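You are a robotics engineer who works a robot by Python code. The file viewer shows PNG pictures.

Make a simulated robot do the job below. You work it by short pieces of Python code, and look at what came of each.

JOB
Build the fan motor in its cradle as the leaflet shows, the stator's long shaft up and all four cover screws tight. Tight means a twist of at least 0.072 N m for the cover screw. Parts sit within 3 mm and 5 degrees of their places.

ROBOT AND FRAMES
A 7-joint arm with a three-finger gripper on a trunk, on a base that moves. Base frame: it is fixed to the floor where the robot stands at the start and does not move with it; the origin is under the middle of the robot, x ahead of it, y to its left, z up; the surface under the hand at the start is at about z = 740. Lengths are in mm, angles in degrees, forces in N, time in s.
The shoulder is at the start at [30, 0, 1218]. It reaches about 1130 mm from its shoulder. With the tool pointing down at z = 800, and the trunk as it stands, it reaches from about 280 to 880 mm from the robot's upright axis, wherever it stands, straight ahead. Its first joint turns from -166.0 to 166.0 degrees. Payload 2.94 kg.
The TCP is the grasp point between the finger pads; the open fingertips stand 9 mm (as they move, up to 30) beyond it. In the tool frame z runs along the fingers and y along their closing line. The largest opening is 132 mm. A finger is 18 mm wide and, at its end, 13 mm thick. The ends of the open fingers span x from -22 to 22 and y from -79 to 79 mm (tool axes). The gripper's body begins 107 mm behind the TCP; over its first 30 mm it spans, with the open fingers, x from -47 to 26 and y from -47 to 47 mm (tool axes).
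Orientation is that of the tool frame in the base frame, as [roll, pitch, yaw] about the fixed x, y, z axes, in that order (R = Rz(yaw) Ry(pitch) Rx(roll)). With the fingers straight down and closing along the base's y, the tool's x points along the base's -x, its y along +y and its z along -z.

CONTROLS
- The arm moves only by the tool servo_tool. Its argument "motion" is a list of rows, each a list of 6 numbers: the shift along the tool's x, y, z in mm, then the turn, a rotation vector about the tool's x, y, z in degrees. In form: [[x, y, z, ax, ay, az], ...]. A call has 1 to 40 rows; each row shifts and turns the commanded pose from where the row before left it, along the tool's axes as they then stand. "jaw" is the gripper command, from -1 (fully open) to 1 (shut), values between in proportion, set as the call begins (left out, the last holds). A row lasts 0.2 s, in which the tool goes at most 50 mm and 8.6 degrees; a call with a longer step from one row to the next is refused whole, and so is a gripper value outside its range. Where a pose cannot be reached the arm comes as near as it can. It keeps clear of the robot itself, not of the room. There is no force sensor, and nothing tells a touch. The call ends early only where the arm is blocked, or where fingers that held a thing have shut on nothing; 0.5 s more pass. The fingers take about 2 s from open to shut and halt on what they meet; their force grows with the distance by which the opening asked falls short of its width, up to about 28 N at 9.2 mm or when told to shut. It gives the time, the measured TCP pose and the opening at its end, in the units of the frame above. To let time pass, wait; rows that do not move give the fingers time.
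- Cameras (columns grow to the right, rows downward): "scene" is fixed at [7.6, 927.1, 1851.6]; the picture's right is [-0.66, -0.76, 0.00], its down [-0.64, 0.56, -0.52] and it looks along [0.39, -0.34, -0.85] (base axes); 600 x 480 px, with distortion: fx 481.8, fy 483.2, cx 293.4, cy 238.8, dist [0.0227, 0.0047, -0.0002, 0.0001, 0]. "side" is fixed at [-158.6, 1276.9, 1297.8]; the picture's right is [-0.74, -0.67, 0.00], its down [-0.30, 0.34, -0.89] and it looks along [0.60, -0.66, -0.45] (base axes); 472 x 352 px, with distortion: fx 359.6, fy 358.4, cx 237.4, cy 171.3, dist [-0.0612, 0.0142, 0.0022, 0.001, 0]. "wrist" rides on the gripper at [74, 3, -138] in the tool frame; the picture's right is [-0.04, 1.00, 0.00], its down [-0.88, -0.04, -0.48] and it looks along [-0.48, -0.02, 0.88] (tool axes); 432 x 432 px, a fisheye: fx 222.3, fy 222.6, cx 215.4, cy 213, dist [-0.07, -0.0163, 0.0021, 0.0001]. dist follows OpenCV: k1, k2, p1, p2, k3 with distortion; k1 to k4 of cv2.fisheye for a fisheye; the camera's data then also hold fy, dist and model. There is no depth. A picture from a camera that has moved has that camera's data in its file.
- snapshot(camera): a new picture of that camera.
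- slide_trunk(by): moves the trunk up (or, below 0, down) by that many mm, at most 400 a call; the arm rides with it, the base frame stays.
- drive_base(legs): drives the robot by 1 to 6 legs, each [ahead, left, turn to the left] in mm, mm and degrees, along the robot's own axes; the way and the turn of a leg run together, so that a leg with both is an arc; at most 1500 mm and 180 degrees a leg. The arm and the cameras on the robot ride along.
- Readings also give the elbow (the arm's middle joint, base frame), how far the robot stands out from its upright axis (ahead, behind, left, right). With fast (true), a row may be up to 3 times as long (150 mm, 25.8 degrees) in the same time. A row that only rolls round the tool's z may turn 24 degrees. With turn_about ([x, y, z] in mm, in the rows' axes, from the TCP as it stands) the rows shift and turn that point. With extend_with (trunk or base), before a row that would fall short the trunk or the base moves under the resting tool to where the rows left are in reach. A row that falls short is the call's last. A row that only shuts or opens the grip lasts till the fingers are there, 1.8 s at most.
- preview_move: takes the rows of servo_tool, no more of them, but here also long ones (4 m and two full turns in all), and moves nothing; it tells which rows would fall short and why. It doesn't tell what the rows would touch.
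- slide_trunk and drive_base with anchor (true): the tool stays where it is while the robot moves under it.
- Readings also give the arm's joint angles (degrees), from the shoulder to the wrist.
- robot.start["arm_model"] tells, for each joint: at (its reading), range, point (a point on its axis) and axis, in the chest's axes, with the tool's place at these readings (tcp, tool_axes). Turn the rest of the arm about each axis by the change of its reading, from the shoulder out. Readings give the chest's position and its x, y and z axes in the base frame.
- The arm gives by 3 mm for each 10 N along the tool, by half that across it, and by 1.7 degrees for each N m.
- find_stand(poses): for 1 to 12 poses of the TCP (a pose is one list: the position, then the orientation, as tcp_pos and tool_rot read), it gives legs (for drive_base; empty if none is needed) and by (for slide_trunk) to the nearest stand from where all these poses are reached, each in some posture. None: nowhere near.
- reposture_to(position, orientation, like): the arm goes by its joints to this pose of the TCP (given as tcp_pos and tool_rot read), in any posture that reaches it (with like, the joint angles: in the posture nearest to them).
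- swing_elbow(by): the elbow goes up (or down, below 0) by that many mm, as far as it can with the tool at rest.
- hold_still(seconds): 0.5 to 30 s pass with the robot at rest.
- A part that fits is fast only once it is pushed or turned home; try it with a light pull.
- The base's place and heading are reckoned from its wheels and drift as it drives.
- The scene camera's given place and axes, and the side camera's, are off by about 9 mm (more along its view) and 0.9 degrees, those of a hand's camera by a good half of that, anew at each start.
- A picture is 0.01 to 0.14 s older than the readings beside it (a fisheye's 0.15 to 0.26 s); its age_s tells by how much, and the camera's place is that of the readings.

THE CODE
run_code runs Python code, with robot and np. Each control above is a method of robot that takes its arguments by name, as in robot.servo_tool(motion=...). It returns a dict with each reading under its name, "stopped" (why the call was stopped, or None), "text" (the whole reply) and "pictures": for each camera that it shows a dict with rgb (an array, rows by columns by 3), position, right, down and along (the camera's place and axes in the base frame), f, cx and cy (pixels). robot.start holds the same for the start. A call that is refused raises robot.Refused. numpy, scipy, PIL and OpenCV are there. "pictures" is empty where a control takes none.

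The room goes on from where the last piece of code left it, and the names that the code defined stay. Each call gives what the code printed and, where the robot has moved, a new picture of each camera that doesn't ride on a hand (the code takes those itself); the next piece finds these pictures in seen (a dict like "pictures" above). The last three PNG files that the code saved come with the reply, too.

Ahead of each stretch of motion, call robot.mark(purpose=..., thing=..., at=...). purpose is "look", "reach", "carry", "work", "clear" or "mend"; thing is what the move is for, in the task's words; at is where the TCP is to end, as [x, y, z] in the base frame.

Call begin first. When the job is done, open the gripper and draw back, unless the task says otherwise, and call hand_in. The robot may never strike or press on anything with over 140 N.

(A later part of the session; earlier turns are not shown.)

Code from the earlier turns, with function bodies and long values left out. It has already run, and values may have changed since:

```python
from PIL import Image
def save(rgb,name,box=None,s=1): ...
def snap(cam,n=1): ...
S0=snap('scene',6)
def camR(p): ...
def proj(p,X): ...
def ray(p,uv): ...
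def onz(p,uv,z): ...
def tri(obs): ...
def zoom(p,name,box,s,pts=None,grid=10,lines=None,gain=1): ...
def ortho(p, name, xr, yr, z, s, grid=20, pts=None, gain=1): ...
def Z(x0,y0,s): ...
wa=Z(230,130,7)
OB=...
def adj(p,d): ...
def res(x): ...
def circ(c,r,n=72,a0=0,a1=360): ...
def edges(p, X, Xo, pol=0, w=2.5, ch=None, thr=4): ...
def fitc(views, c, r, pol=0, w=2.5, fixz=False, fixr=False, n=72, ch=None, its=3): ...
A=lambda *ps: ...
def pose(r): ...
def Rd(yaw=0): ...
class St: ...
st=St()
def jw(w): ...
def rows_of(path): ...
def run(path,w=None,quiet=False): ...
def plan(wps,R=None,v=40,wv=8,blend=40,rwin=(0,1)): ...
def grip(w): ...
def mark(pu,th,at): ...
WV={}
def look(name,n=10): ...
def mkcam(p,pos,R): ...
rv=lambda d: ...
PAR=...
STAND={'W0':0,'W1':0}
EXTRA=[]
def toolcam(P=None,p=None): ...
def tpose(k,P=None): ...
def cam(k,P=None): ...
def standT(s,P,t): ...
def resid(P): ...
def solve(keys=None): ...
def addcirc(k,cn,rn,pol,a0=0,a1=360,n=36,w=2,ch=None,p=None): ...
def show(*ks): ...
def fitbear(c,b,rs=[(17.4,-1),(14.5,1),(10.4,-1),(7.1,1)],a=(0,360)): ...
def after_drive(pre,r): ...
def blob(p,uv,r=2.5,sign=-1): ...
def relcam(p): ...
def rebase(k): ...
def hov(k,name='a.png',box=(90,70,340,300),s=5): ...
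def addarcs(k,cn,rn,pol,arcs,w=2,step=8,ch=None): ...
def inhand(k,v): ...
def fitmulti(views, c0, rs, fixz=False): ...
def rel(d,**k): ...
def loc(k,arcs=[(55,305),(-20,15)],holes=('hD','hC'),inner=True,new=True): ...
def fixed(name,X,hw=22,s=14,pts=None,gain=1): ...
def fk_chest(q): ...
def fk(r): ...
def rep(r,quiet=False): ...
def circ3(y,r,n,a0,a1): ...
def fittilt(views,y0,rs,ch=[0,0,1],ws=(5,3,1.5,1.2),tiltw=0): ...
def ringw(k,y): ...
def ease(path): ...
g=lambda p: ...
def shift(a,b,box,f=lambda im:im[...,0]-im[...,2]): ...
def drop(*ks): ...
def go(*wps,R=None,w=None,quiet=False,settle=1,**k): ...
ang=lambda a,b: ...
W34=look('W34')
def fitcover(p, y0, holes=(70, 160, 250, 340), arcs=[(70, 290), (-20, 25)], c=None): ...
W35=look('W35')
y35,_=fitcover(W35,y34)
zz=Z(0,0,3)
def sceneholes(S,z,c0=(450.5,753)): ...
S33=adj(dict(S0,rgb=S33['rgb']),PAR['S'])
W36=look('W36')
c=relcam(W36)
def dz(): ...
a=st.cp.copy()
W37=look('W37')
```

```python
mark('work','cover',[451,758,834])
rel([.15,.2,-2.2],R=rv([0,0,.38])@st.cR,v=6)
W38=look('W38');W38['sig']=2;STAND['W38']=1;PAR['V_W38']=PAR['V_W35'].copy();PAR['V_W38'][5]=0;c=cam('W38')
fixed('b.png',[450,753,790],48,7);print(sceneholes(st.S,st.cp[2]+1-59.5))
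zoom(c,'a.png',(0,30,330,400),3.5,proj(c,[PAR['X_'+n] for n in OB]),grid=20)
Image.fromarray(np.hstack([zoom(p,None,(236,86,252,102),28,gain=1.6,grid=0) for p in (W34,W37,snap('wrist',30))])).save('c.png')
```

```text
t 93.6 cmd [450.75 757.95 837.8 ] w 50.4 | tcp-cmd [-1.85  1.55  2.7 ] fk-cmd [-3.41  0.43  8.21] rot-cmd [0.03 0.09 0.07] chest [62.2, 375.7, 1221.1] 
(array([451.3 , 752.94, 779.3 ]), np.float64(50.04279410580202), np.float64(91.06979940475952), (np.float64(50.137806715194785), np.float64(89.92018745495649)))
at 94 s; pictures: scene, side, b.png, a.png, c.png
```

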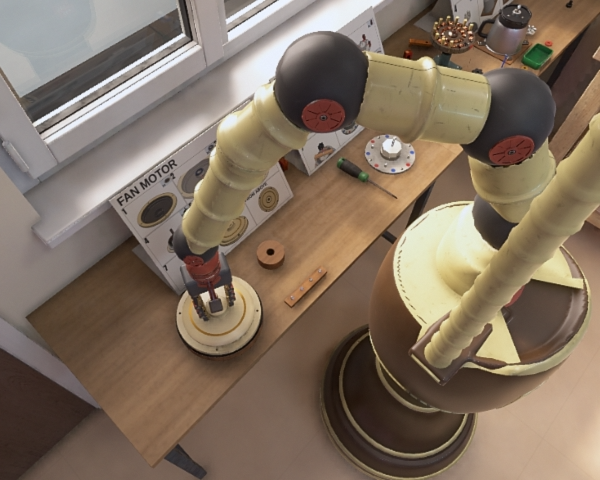

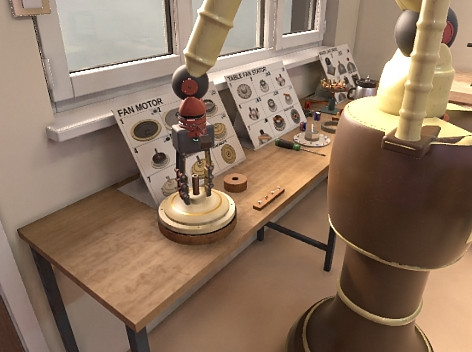

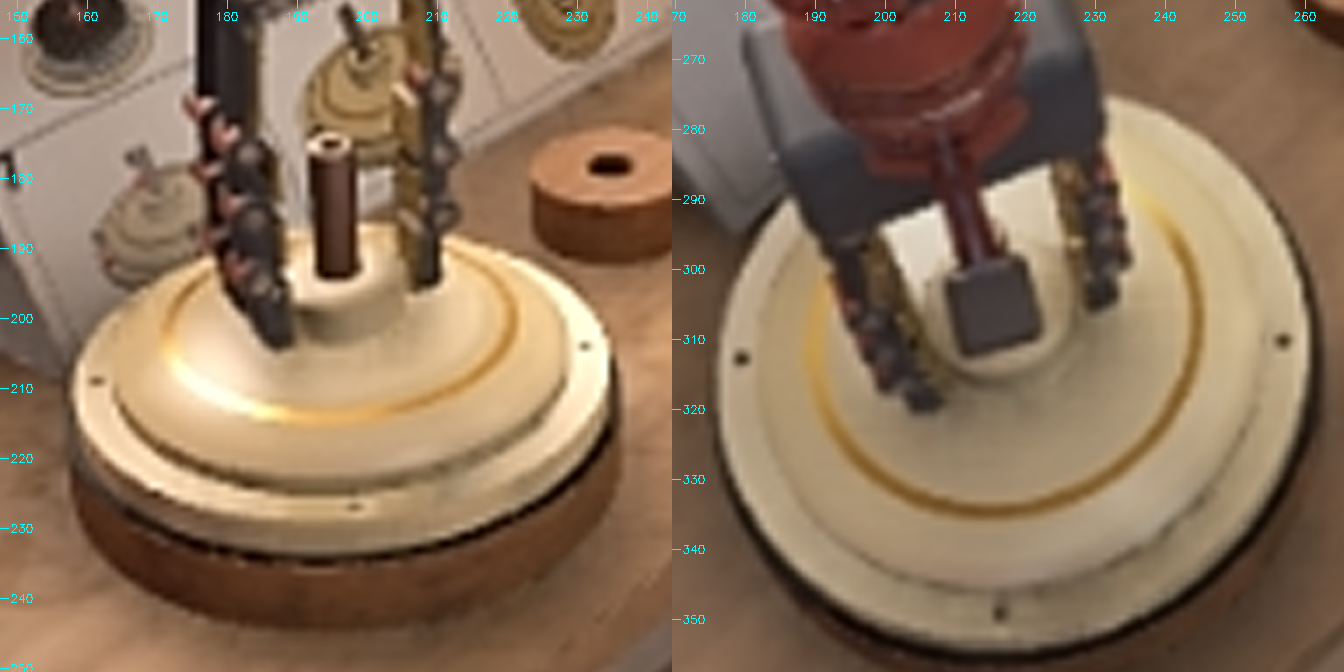

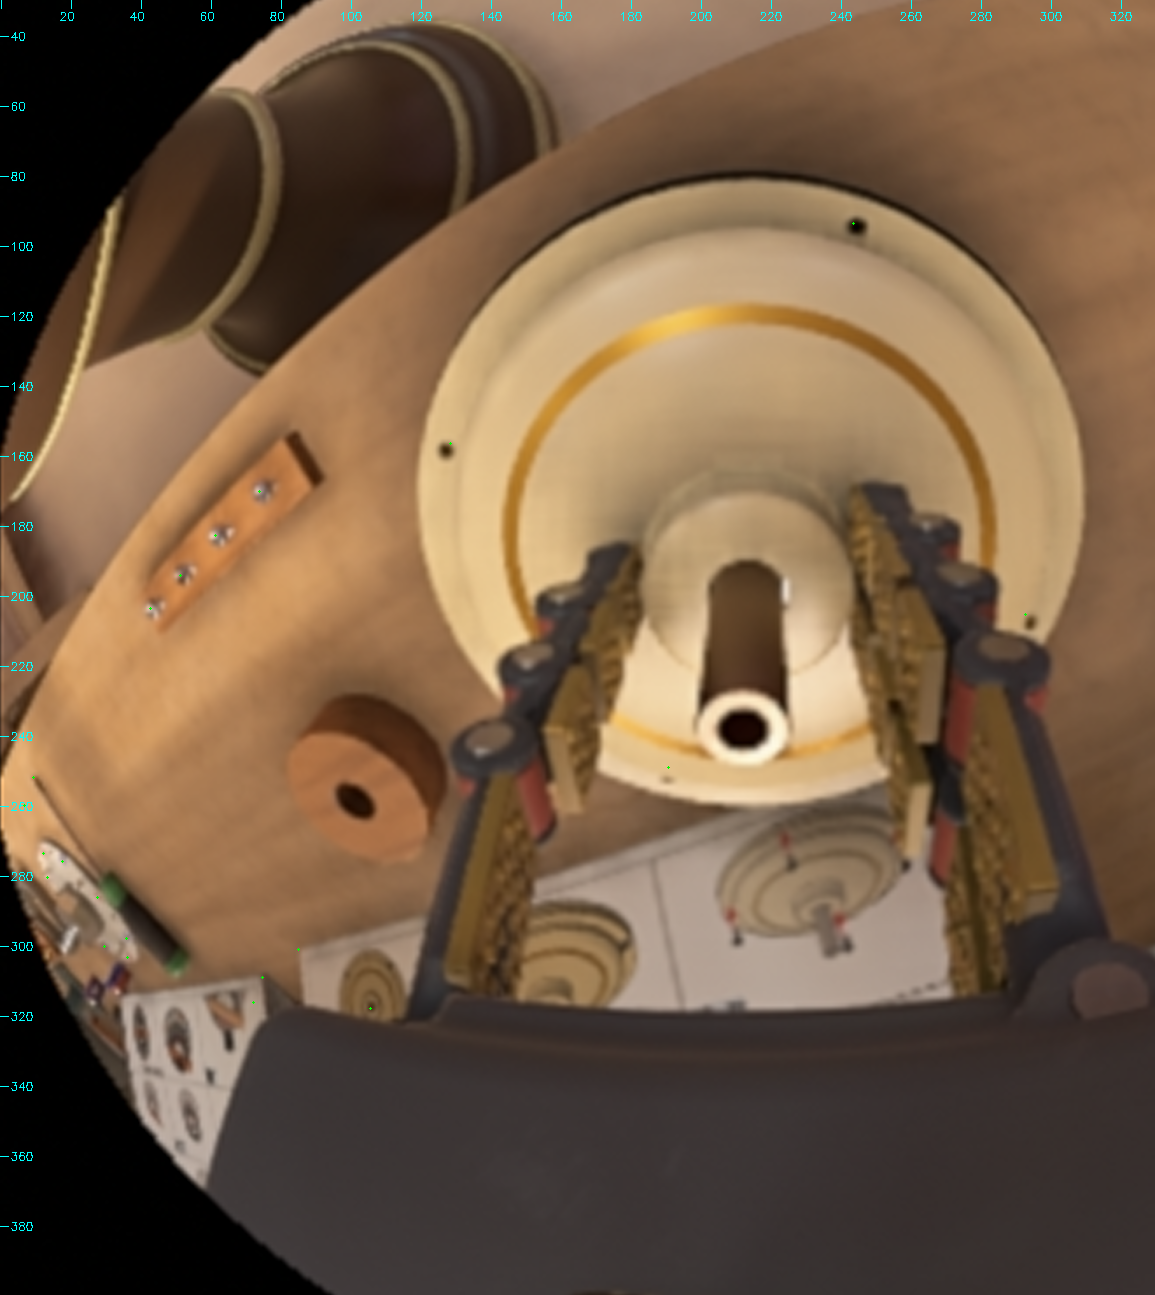

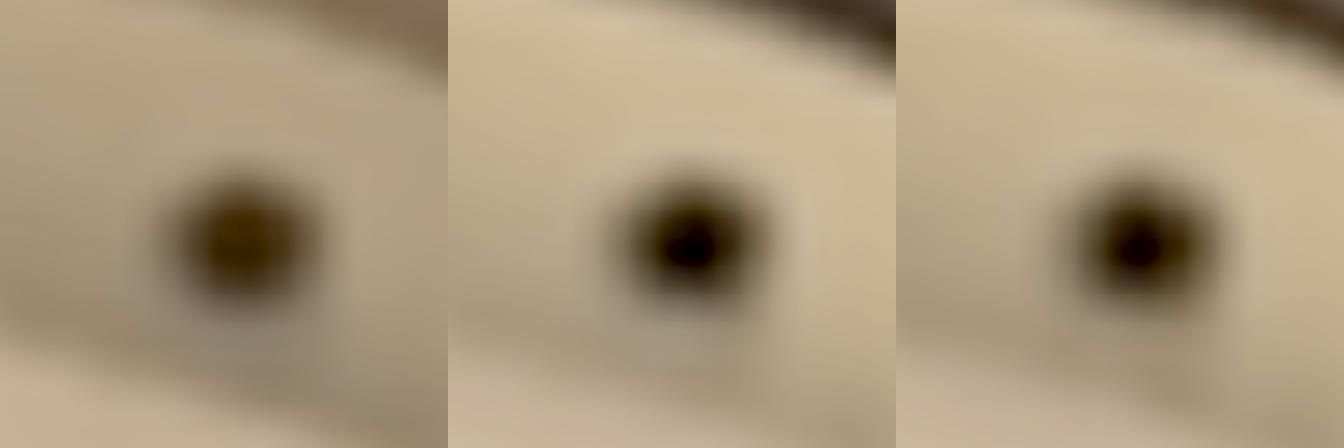

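```python
zz=Z(0,30,3.5)
for n,uv in [('s4',(262,490)),('s3',(220,536)),('s2',(184,574)),('s1',(153,608)),('tip',(35,776))]: OB[n]['W38']=zz(*uv)
OB['Lc']['W38']=blob(W38,zz(371,1007),2)
solve(['V_W38']);show('V_W38');c=cam('W38')
for n,a in (('hB',50),('hC',140),('hD',230)):
    X=PAR['X_'+n]+[0,0,6]
    uS,uD,uW=blob(st.S,proj(st.S,X),2.2),blob(st.D,proj(st.D,X),1.8),blob(c,proj(c,X),3.6)
    print(n,'SD',tri([(st.S,uS),(st.D,uD)])[0]-X,'S',onz(st.S,uS,X[2])-onz(st.S,OB[n]['S'],X[2]-6),'W',onz(c,uW,X[2])-X)
print(inhand('W38',y35[:3]),PAR['X_fl'])
```

```text
cost 296.84091056343294 2297
V_W38 [-0.64 -4.54  2.73 -0.05  0.09  0.06] +- [0.53 0.62 0.78 0.12 0.13 0.1 ]
hB SD [-0.21  0.06 -0.29] S [-0.26  0.3   6.  ] W [-0.47  0.4   0.  ]
hC SD [-1.48  0.82  8.17] S [ 0.39 -0.06  6.  ] W [ 0.14 -0.15  0.  ]
hD SD [ 0.19 -0.23 -0.85] S [ 0.08 -0.09  6.  ] W [-0.08 -0.13  0.  ]
[450.44 753.1  781.03] [450.65 753.13 774.86]
at 94 s; pictures: none, as the robot has not moved
```

```python
rel([0,0,-3],v=6,settle=0)
fixed('b.png',[450,753,790],48,7);print(sceneholes(st.S,781))
mark('clear','cover',[451,758,925])
a=st.cp.copy();run([(a+[0,0,2.5],st.cR),(a+[0,0,4],st.cR),(a+[0,0,4],st.cR),(a+[0,0,4],st.cR)],w=66)
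cf=PAR['X_cf']
vs=[(cam('W33'),70,290),(cam('S'),0,360),(cam('D'),100,280),(cam('W17'),140,320),(cam('W7'),140,290)]
for r_,pol in((62,-1),(66,1)): x,m,_=fitc(vs,cf+[0,0,20],r_,pol,w=2.5,ch=[0,0,1]);print('gold',x[:3]-cf,x[3],m)
prof=[(85,0),(85,7),(80,14),(75,16.5)]
ims=[]
for c,hw,s in((cam('W17'),45,8),(cam('D'),45,8)):
    u=proj(c,cf+[0,0,10]).astype(int);ims.append(zoom(c,None,(u[0]-hw,u[1]-hw,u[0]+hw,u[1]+hw),s,proj(c,np.vstack([circ(cf+[0,0,z],r_,36) for r_,z in prof]))))
Image.fromarray(np.hstack(ims)).save('a.png')
print(st.r['joint angles'])
```

```text
t 94.5 cmd [450.75 757.95 834.8 ] w 50.4 | tcp-cmd [-1.85  1.55  5.7 ] fk-cmd [-4.2  -0.02 10.87] rot-cmd [0.03 0.09 0.07] chest [61.3, 374.9, 1221.3] 
(array([450.63, 753.21, 781.  ]), np.float64(50.0598944123773), np.float64(90.91689930381881), (np.float64(50.07323202128288), np.float64(89.83169188749652)))
t 95.5 cmd [450.75 757.95 838.8 ] w 66.2 | tcp-cmd [-2.45  1.85  1.9 ] fk-cmd [-3.52 -0.17  4.89] rot-cmd [ 0.19 -0.07  0.17] chest [62.6, 375.7, 1220.0] 
gold [ 0.19  0.15 18.19] 61.0829032965983 0.11082053137045095
gold [ 0.49  0.09 16.99] 65.92429038972807 0.10155011617911333
[-47.0, 25.6, 41.2, 89.2, 0.3, 23.5, 66.5]
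at 96 s; pictures: scene, side, b.png, a.png
```

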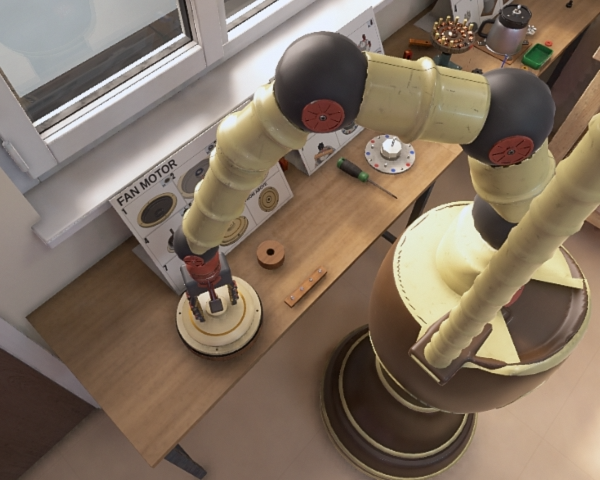

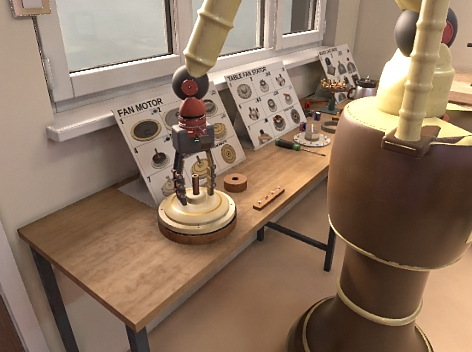

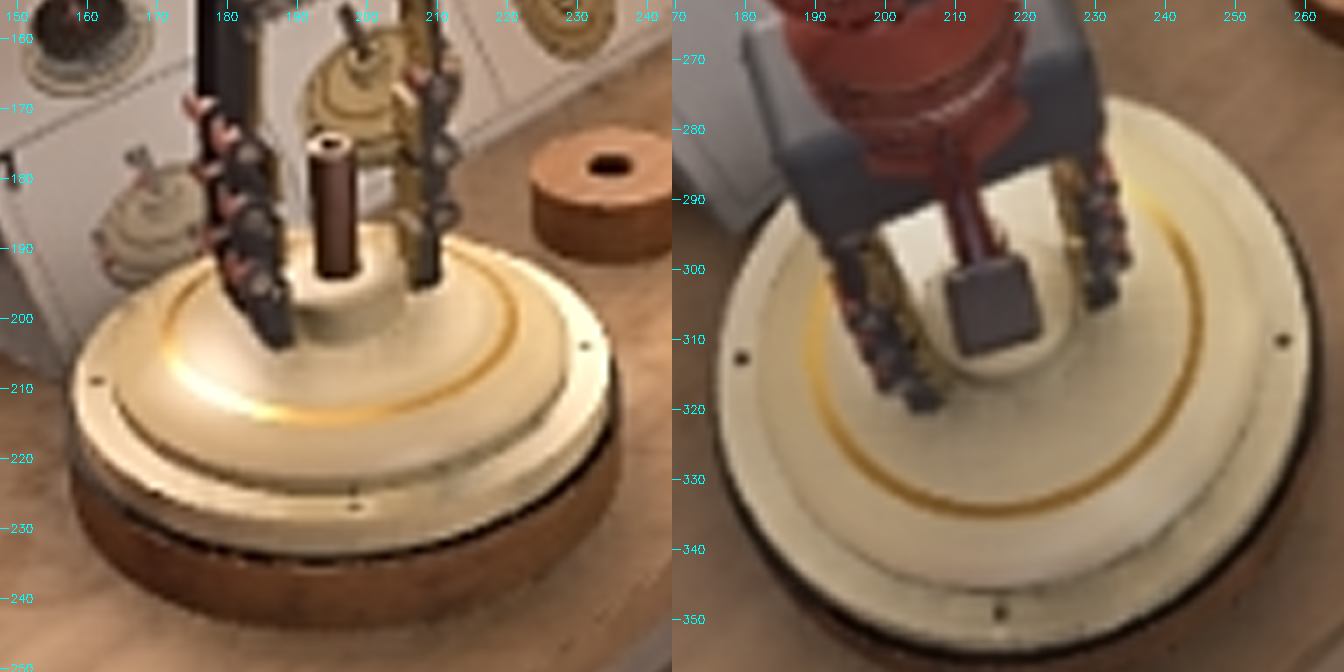

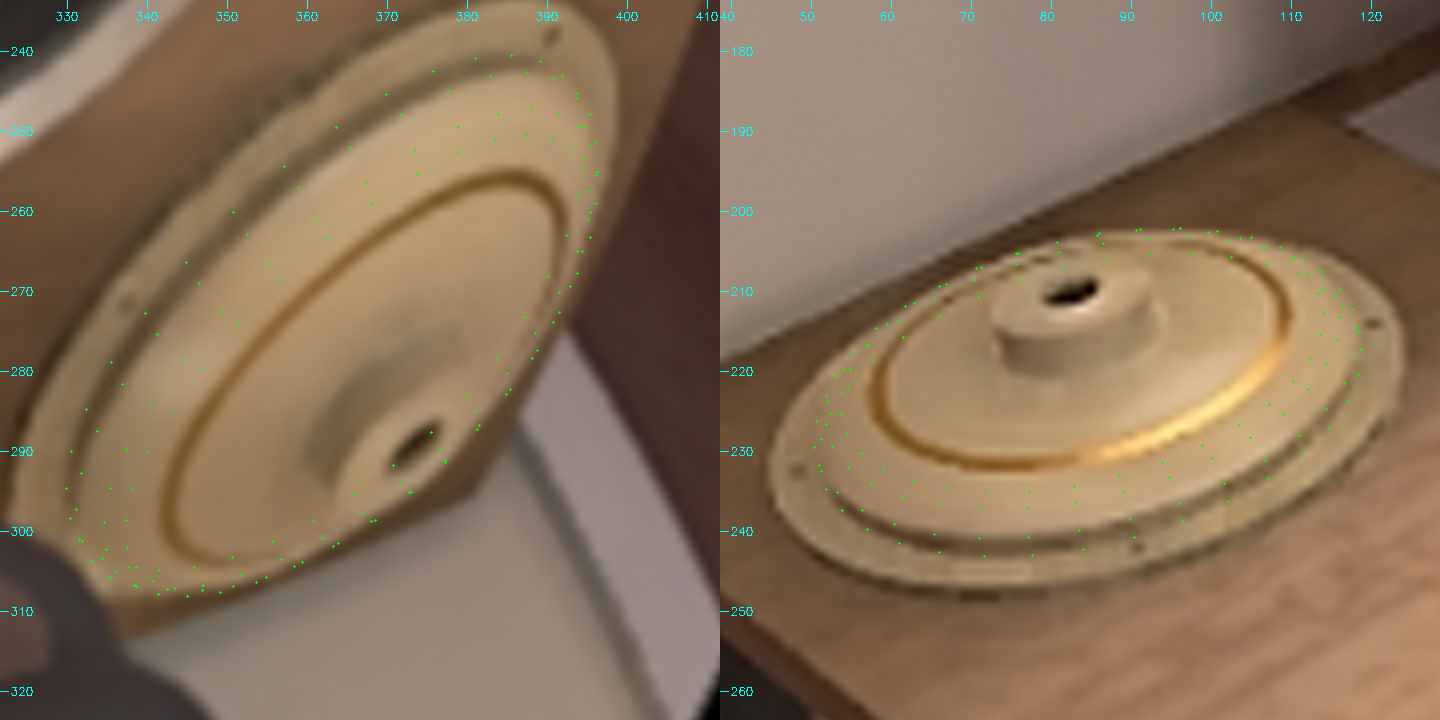

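```python
tc=toolcam()
for w,uv in [(132,Z(50,160,4)(75,403)),(97.6,Z(0,0,3)(303,741)),(67.7,Z(0,0,3)(375,725)),(56,Z(0,0,3)(403,724)),(40.4,Z(0,0,3)(445,719)),(34.5,Z(0,0,3)(465,720)),(16.2,Z(110,70,6)(357,1032)),(13.5,Z(130,80,5)(207,806))]:
    r_=ray(tc,uv);print(w,tc['position']+r_*(9.5-tc['position'][0])/r_[0])
ims=[]
for k,n in (('W12','s1'),('W17','s4'),('W7','s4'),('W20','s4'),('W38','s4'),('D','s4')):
    c=cam(k);u=proj(c,PAR['X_'+n]).astype(int);X=PAR['X_'+n]
    ims.append(zoom(c,None,(u[0]-24,u[1]-24,u[0]+24,u[1]+24),10,proj(c,[[X[0],X[1],z] for z in (748,757)])));print(k,u-24)
Image.fromarray(np.vstack([np.hstack(ims[:3]),np.hstack(ims[3:])])).save('a.png')
show('X_s1','X_s2','X_s3','X_s4')
```

```text
132 [  9.5  -80.55 -70.24]
97.6 [  9.5  -62.66 -55.76]
67.7 [  9.5  -48.35 -50.12]
56 [  9.5  -42.47 -49.72]
40.4 [  9.5  -34.33 -48.11]
34.5 [  9.5  -30.29 -48.45]
16.2 [  9.5  -21.7  -50.31]
13.5 [  9.5  -20.76 -49.62]
W12 [337  61]
W17 [95 86]
W7 [ 36 105]
W20 [215  43]
W38 [ 50 145]
D [235 177]
X_s1 [378.14 489.79 754.86] +- None
X_s2 [375.5  523.69 754.78] +- None
X_s3 [372.47 557.49 754.93] +- None
X_s4 [369.22 591.27 754.94] +- None
at 96 s; pictures: a.png
```

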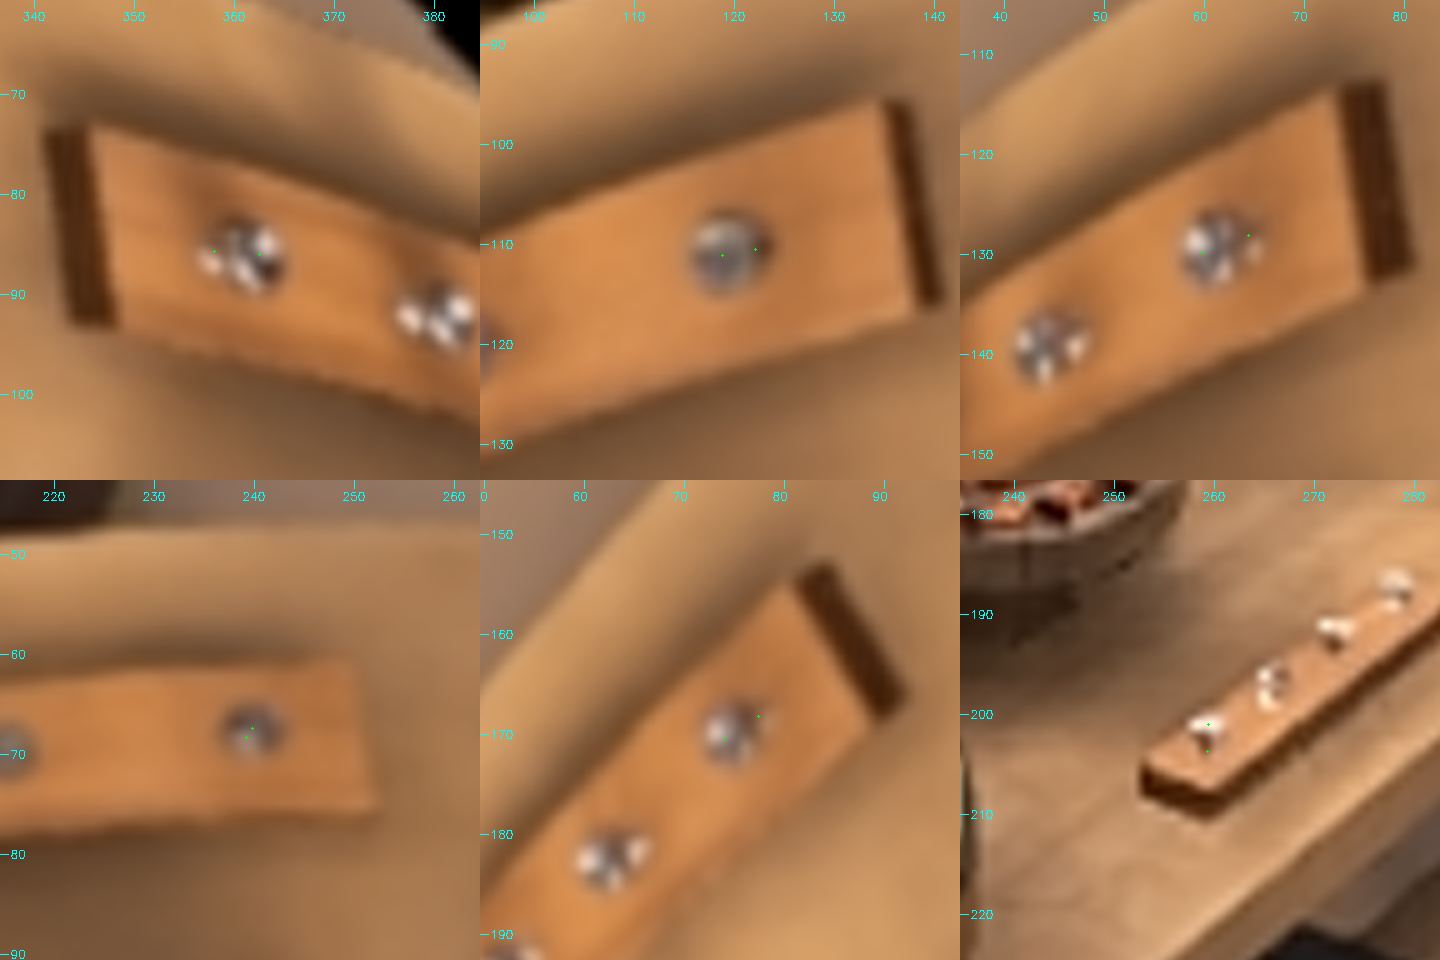

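```python
q17=lambda u,v:Z(95,86,10)(u-480,v);q7=lambda u,v:Z(36,105,10)(u-960,v);q20=lambda u,v:Z(215,43,10)(u,v-480);q38=lambda u,v:Z(50,145,10)(u-480,v-480);qD=lambda u,v:Z(235,177,10)(u-960,v-480)
for nm,obs in [('near top',[('W17',q17(884,98)),('W7',q7(1338,86)),('W20',q20(360,660)),('W38',q38(795,578)),('D',qD(1211,790))]),('far top',[('W17',q17(917,310)),('W7',q7(1369,288)),('W20',q20(378,810)),('W38',q38(880,722)),('D',qD(1140,763))]),('near bot',[('W17',q17(913,101)),('W7',q7(1385,77)),('W38',q38(829,560)),('D',qD(1211,820))]),('far bot',[('W17',q17(945,305)),('W7',q7(1415,267)),('W38',q38(907,693)),('D',qD(1140,795))])]:
    X,e=tri([(cam(k),u) for k,u in obs]);print(nm,X,np.abs(e).max())
def Rt(yaw,t): return rv([0,0,yaw])@rv([0,-t,0])@Rd()   # top of the hand leans toward the camera side
print(Rt(0,17))
GP=np.array([-6.8,0,28.9])   # head centre in the tool frame
for az,yaw in((50,-112),(320,158),(140,-22),(230,68)):
    X=np.r_[PAR['X_fl'][:2]+91*np.array([np.cos(np.radians(az)),np.sin(np.radians(az))]),791];R=Rt(yaw,17)
    path=plan([st.cp+[0,0,100],X-R@GP+[0,4,100],X-R@GP+[0,4,0]],R,v=50,wv=20)
    print(az,robot.preview_move(motion=rows_of(path))['text'])
```

```text
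near top [355.84 607.55 748.34] 0.4883715370244772
far top [379.84 609.06 747.62] 0.41661098497453963
near bot [356.05 606.42 737.44] 0.32573366574597173
far bot [379.35 608.31 736.99] 0.2959346398856155
[[-0.96  0.    0.29]
 [ 0.    1.    0.  ]
 [-0.29  0.   -0.96]]
50 every row is in reach
320 every row is in reach
140 every row is in reach
230 every row is in reach
at 96 s; pictures: scene, side
```

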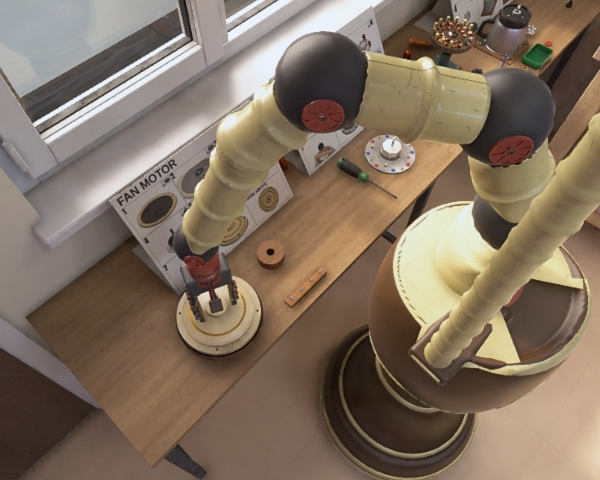

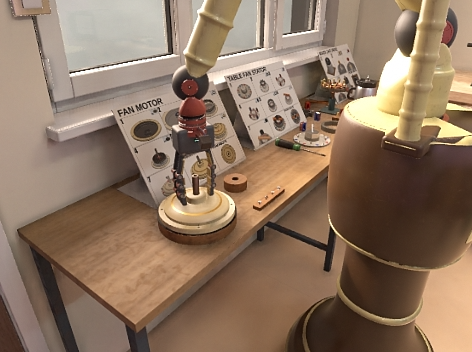

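```python
Dn=adj(snap('side',2),PAR['D']);Sn=adj(snap('scene',2),PAR['S'])
for c,uvs in((Dn,[(328,140),(328,200),(331,228),(347,250)]),(Sn,[(371,290),(385,240)])):
  for uv in uvs:
    r_=ray(c,uv);o_=c['position'];s_=((np.array([58,367])-o_[:2])@r_[:2])/(r_[:2]@r_[:2]);X=o_+s_*r_;print(uv,X,np.linalg.norm(X[:2]-[58,367]))
for n in ('s4','s3','s2','s1'):
    R=Rt(5,15);X=PAR['X_'+n];path=plan([st.cp+[0,0,100],X-R@GP+[0,4,100],X-R@GP+[0,4,0]],R,v=50,wv=20)
    cp_=X-R@GP+R@toolcam()['position'];print(n,cp_,np.linalg.norm(cp_[:2]-[58,367]),robot.preview_move(motion=rows_of(path))['text'])
```

```text
(328, 140) [248.76 462.43 936.26] 213.29486997413662
(328, 200) [231.92 449.04 751.67] 192.2987533619273
(331, 228) [215.45 437.11 654.83] 172.35211433725308
(347, 250) [166.39 407.47 579.83] 115.69870635643613
(371, 290) [241.06 456.23 810.32] 203.6490453384952
(385, 240) [ 245.61  461.31 1041.48] 209.97836155128692
s4 [243.13 586.6  899.39] 287.2260013033323 every row is in reach
s3 [246.39 552.82 899.38] 264.61438847628096 every row is in reach
s2 [249.41 519.02 899.23] 244.43524357575706 every row is in reach
s1 [252.06 485.12 899.3 ] 227.18139846578129 every row is in reach
at 96 s; pictures: scene, side
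```

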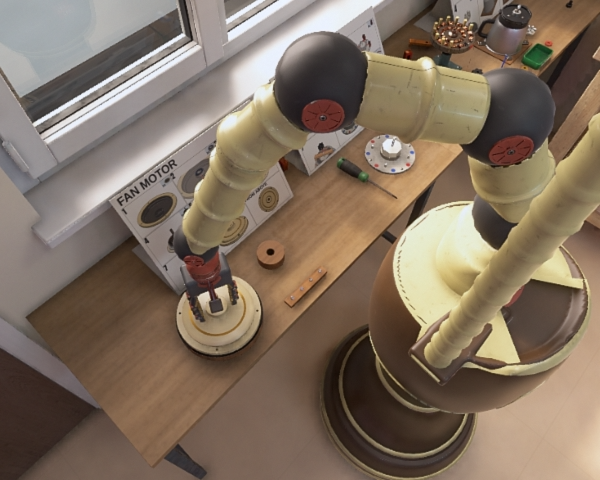

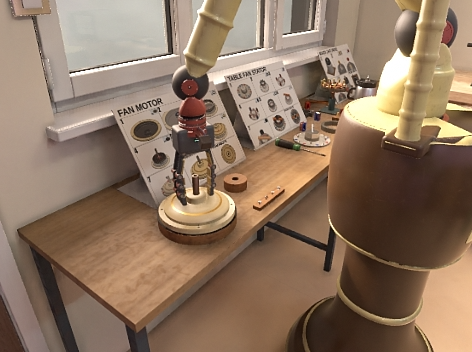

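```python
VO=np.array([-.4,-4.4,1.0])
RA=Rt(5,15)
def tcp_for(X,R,g): return np.asarray(X)-R@np.asarray(g)-VO
T=tcp_for(PAR['X_s4'],RA,GP)
mark('reach','cover screw',T)
go([450.7,758,950],T+[0,0,100],T+[0,0,12],R=RA,w=30,v=36,blend=38,rwin=(.25,.85))
def newview(k,n=16):
    p=look(k,n);p['sig']=1.5;STAND[k]=1;PAR['V_'+k]=np.r_[VO,0,0,0];return cam(k)
c=newview('W39')
zoom(c,'a.png',(60,90,432,330),3.7,proj(c,[PAR['X_'+n] for n in OB]),grid=20);fixed('b.png',PAR['X_s4']+[0,0,10],30,11)
```

```text
t 98.8 cmd [355.62 594.44 792.09] w 30.1 | tcp-cmd [-1.22  2.36  1.51] fk-cmd [-3.4  -0.57  3.09] rot-cmd [ 0.1   0.01 -0.07] chest [60.9, 373.2, 1216.4]
at 99 s; pictures: scene, side, a.png, b.png
```

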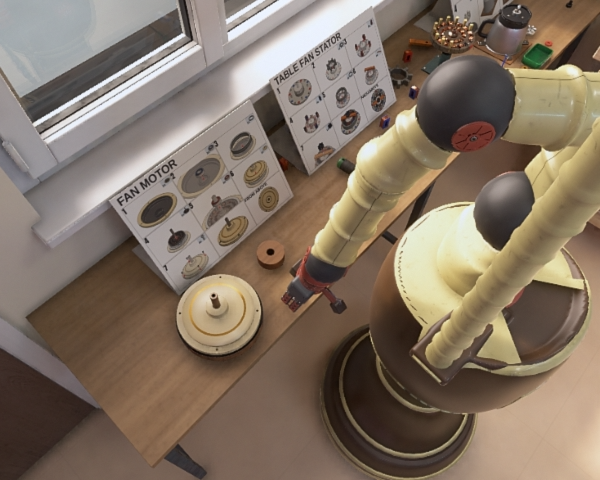

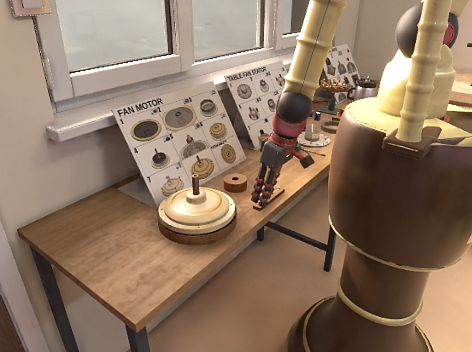

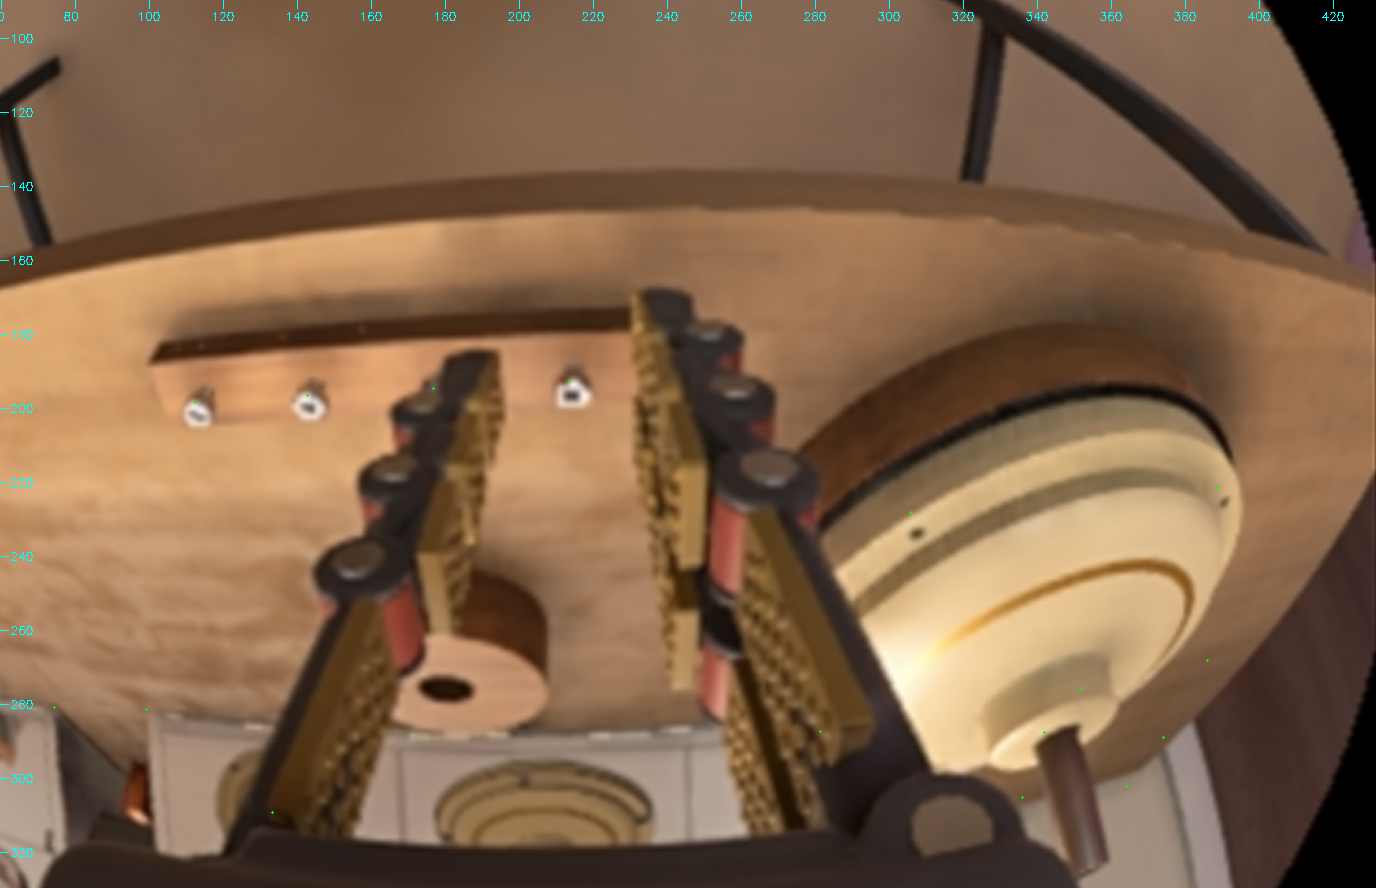

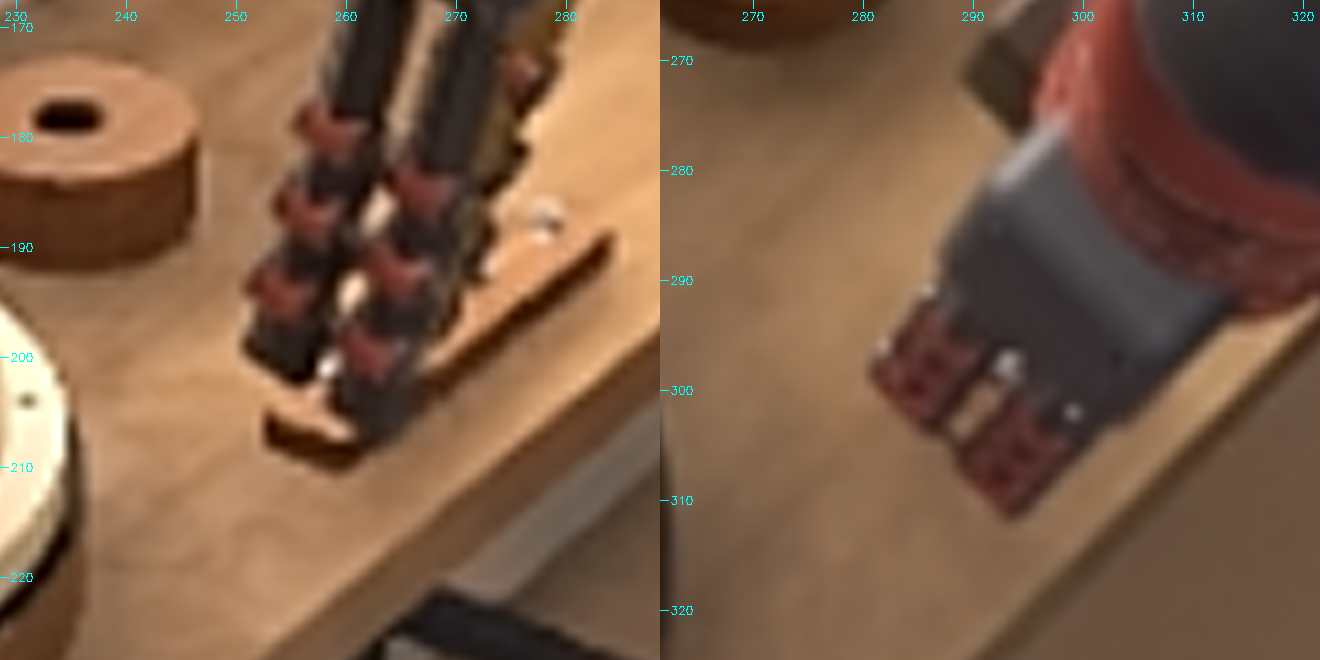

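```python
W39=WV['W39'];W39['rgb']=snap('wrist',40)['rgb'];zz=Z(60,90,3.7)
drop('W35','W38')
SC=snap('scene',4);DC=snap('side',4)
CC=np.array([450.55,753.15,781.0])
for a in (50,140,230,320):
    n='k%d'%a;PAR['X_'+n]=CC+90.95*np.array([np.cos(np.radians(a)),np.sin(np.radians(a)),0]);OB[n]={}
    if a!=320: OB[n]['S']=blob(SC,proj(cam('S'),PAR['X_'+n]),2.2)
    if a in(50,230): OB[n]['D']=blob(DC,proj(cam('D'),PAR['X_'+n]),1.8)
PAR['X_g1']=CC+[.19,.15,18.19];PAR['X_g2']=CC+[.3,.1,17];PAR['R_g1']=np.array([61.08]);PAR['R_g2']=np.array([65.92])
EXTRA.append(lambda P:np.concatenate([(P['X_k%d'%a]-P['X_'+h]-[0,0,5.9])/.25 for a,h in((50,'hB'),(140,'hC'),(230,'hD'),(320,'hA'))]+[(P['X_g1']-P['X_fl']-[0,0,24.3])/.3,(P['X_g2']-P['X_fl']-[0,0,23.1])/.3,(P['R_g1']-61.08)/.2,(P['R_g2']-65.92)/.2]))
OB['k230']['W39']=blob(W39,zz(916,533),3.5);OB['k140']['W39']=blob(W39,zz(1224,501),2.6)
OB['sc1']=dict(W39=zz(149,364),W12=Z(337,61,10)(88,121),W0=wa(405,199),W20=Z(0,0,3)(467,226));PAR['X_sc1']=np.array([367,472,748.])
OB['L1']['W39']=zz(149,714)
solve(['V_W39','X_sc1'])
def gold(k,arcs,w=2):
    addarcs(k,'g1','g1',-1,arcs,w,ch=[0,0,1]);addarcs(k,'g2','g2',1,arcs,w,ch=[0,0,1])
gold('W39',[(110,270)]);solve(['V_W39','X_sc1']);show('V_W39','X_sc1');c=cam('W39')
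ims=[]
for n,uv in(('s4',(573,394)),('s2',(309,407)),('s1',(198,414))):
    u=zz(*uv);ims.append(zoom(c,None,(u[0]-9,u[1]-10,u[0]+9,u[1]+8),25,grid=0))
    r_=ray(c,u);X=PAR['X_'+n];s_=((X-c['position'])[:2]@r_[:2])/(r_[:2]@r_[:2]);print(n,c['position']+s_*r_,X)
Image.fromarray(np.hstack(ims)).save('a.png')
```

```text
cost 301.4435628683376 2305
cost 307.1469668996055 2341
V_W39 [-2.25 -5.39  0.02  0.08  0.08 -0.1 ] +- [0.32 0.47 0.36 0.1  0.14 0.1 ]
X_sc1 [367.55 472.99 747.33] +- [0.44 0.32 0.57]
s4 [369.21 591.33 756.39] [369.22 591.27 754.94]
s2 [375.46 523.61 756.04] [375.5  523.69 754.78]
s1 [378.28 489.98 756.14] [378.14 489.79 754.86]
at 99 s; pictures: a.png
```

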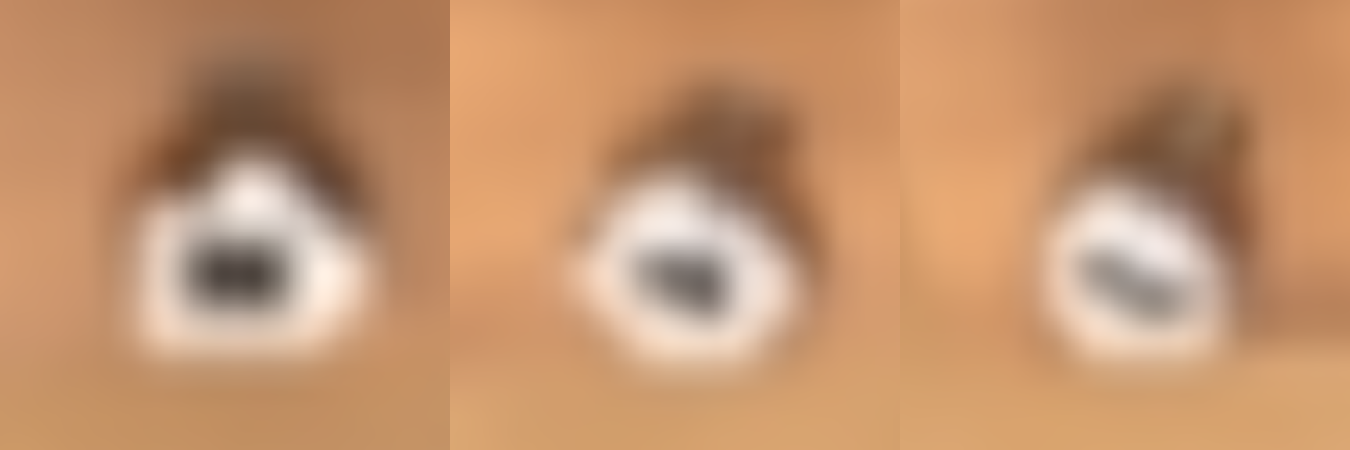

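```python
GP=np.array([-6.9,-.1,27.7])
def goto_pt(k,X,g,R=None,dzv=0,**kw):
    # bring tool point g to world X, using the pose error seen in view k
    V=PAR['V_'+k];R=st.cR if R is None else R
    return go(np.asarray(X)-rv(V[3:])@R@g-V[:3]+[0,0,dzv],R=R,**kw)
H4=np.r_[PAR['X_s4'][:2],754.7]
goto_pt('W39',H4,GP,w=15,v=5)
c=newview('W40');PAR['V_W40']=PAR['V_W39'].copy();c=cam('W40');W40=WV['W40']
def lock(k,holes,arcs,extra=()):
    for w in (3.5,1.5):
        c=cam(k)
        for h in holes: OB[h][k]=blob(WV[k],proj(c,PAR['X_'+h]),4 if w>2 else 3.4)
        gold(k,arcs,w);solve(['V_'+k])
    print(k,'V',PAR['V_'+k]);return cam(k)
c=lock('W40',('k230','k140'),[(110,270)]);t,R=tpose('W40');print('head in tool',R.T@(H4-t))
zoom(c,'a.png',(180,155,250,225),14,proj(c,[H4+[0,0,1.6]]),gain=1.3);fixed('b.png',H4,20,16)
```

```text
t 100.4 cmd [357.71 595.55 779.67] w 14.8 | tcp-cmd [-1.81  2.35  1.63] fk-cmd [-2.88 -0.51  2.46] rot-cmd [-0.01  0.1  -0.1 ] chest [61.0, 373.3, 1216.9] 
cost 331.4627751794461 2395
cost 318.02157976395074 2394
W40 V [-0.52 -3.87  0.36  0.07  0.14 -0.08]
head in tool [-5.05 -1.48 27.54]
at 100 s; pictures: scene, side, a.png, b.png
```

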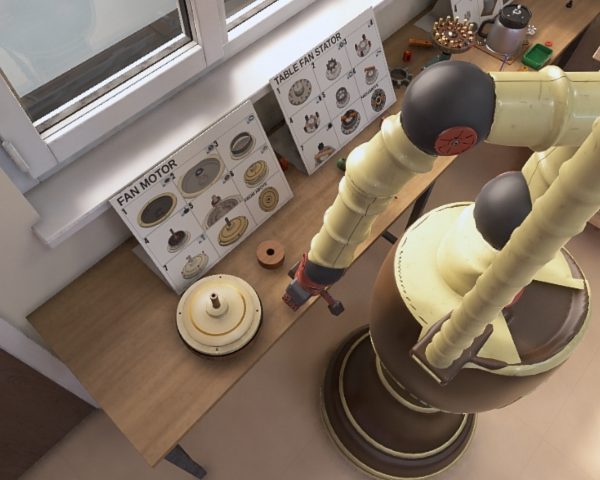

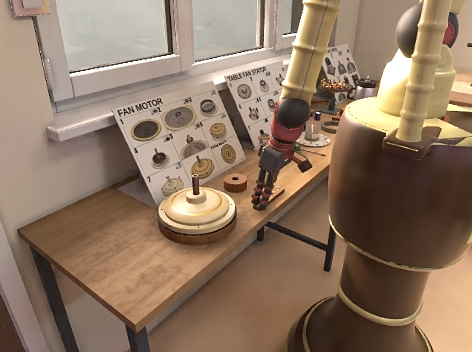

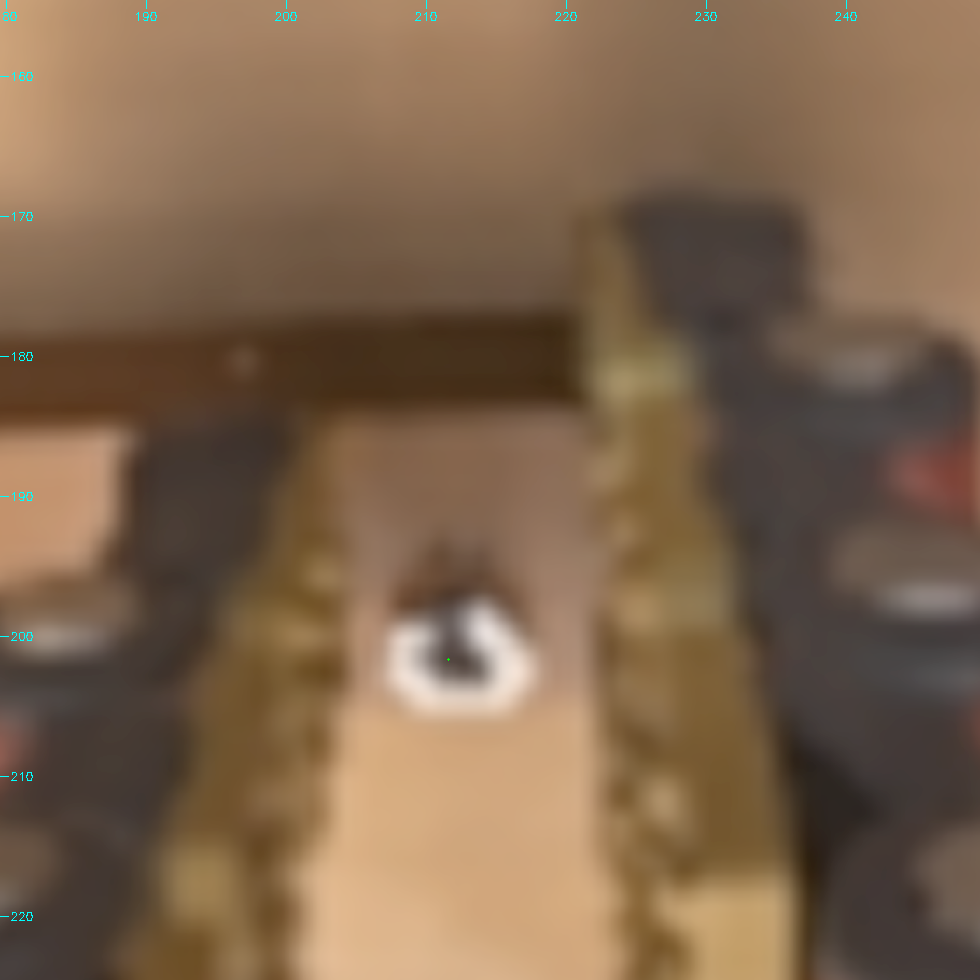

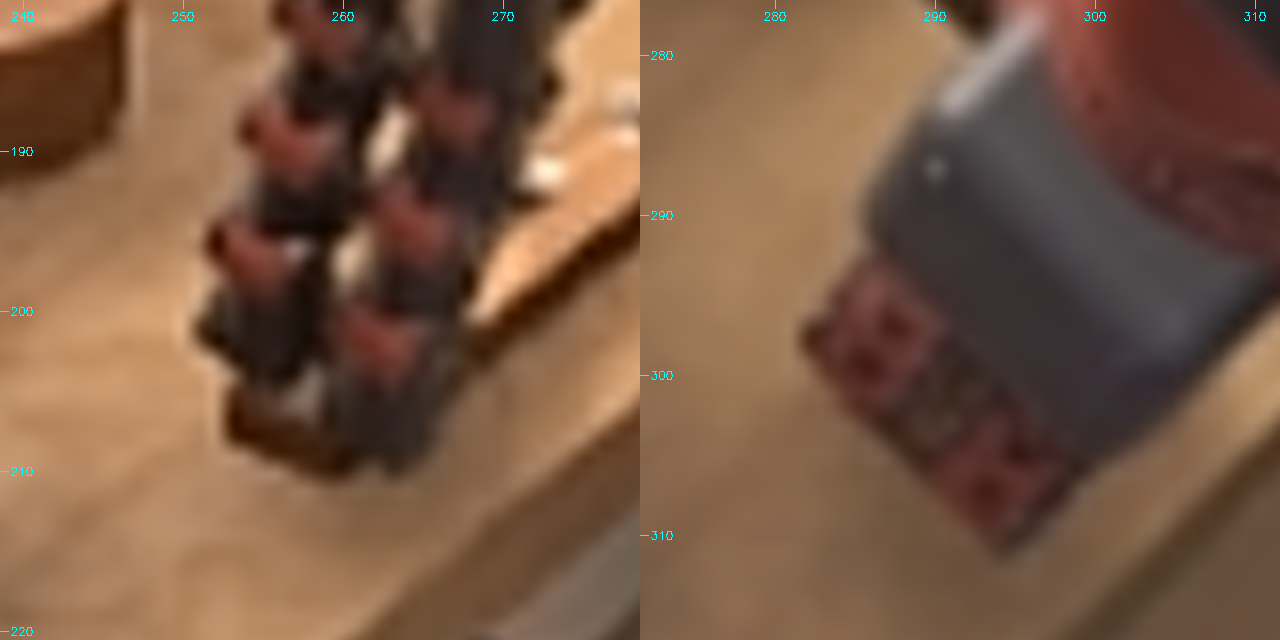

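```python
rel([-1.65,-1.0,-.4],v=5)
grip(2)
c=newview('W41');PAR['V_W41']=PAR['V_W40'].copy();c=lock('W41',('k230','k140'),[(110,270)]);t,R=tpose('W41');print('head in tool',R.T@(H4-t))
zoom(c,'a.png',(180,165,250,225),14,proj(c,[H4+[0,0,1.6]]),gain=1.3)
```

```text
t 101.0 cmd [356.06 594.55 779.27] w 14.8 | tcp-cmd [0.74 0.85 1.03] fk-cmd [-2.05 -1.4   2.81] rot-cmd [ 0.09  0.11 -0.07] chest [61.6, 373.1, 1218.7] 
t 102.0 cmd [356.06 594.55 779.27] w 9.0 | tcp-cmd [0.94 1.05 1.43] fk-cmd [-2.   -1.54  3.06] rot-cmd [-0.03  0.3  -0.2 ] chest [61.7, 373.2, 1218.7] 
cost 341.1937516648787 2448
cost 326.66245488700423 2446
W41 V [-0.34 -4.61  0.1   0.03  0.32 -0.11]
head in tool [-6.87  0.15 27.3 ]
at 102 s; pictures: scene, side, a.png
```

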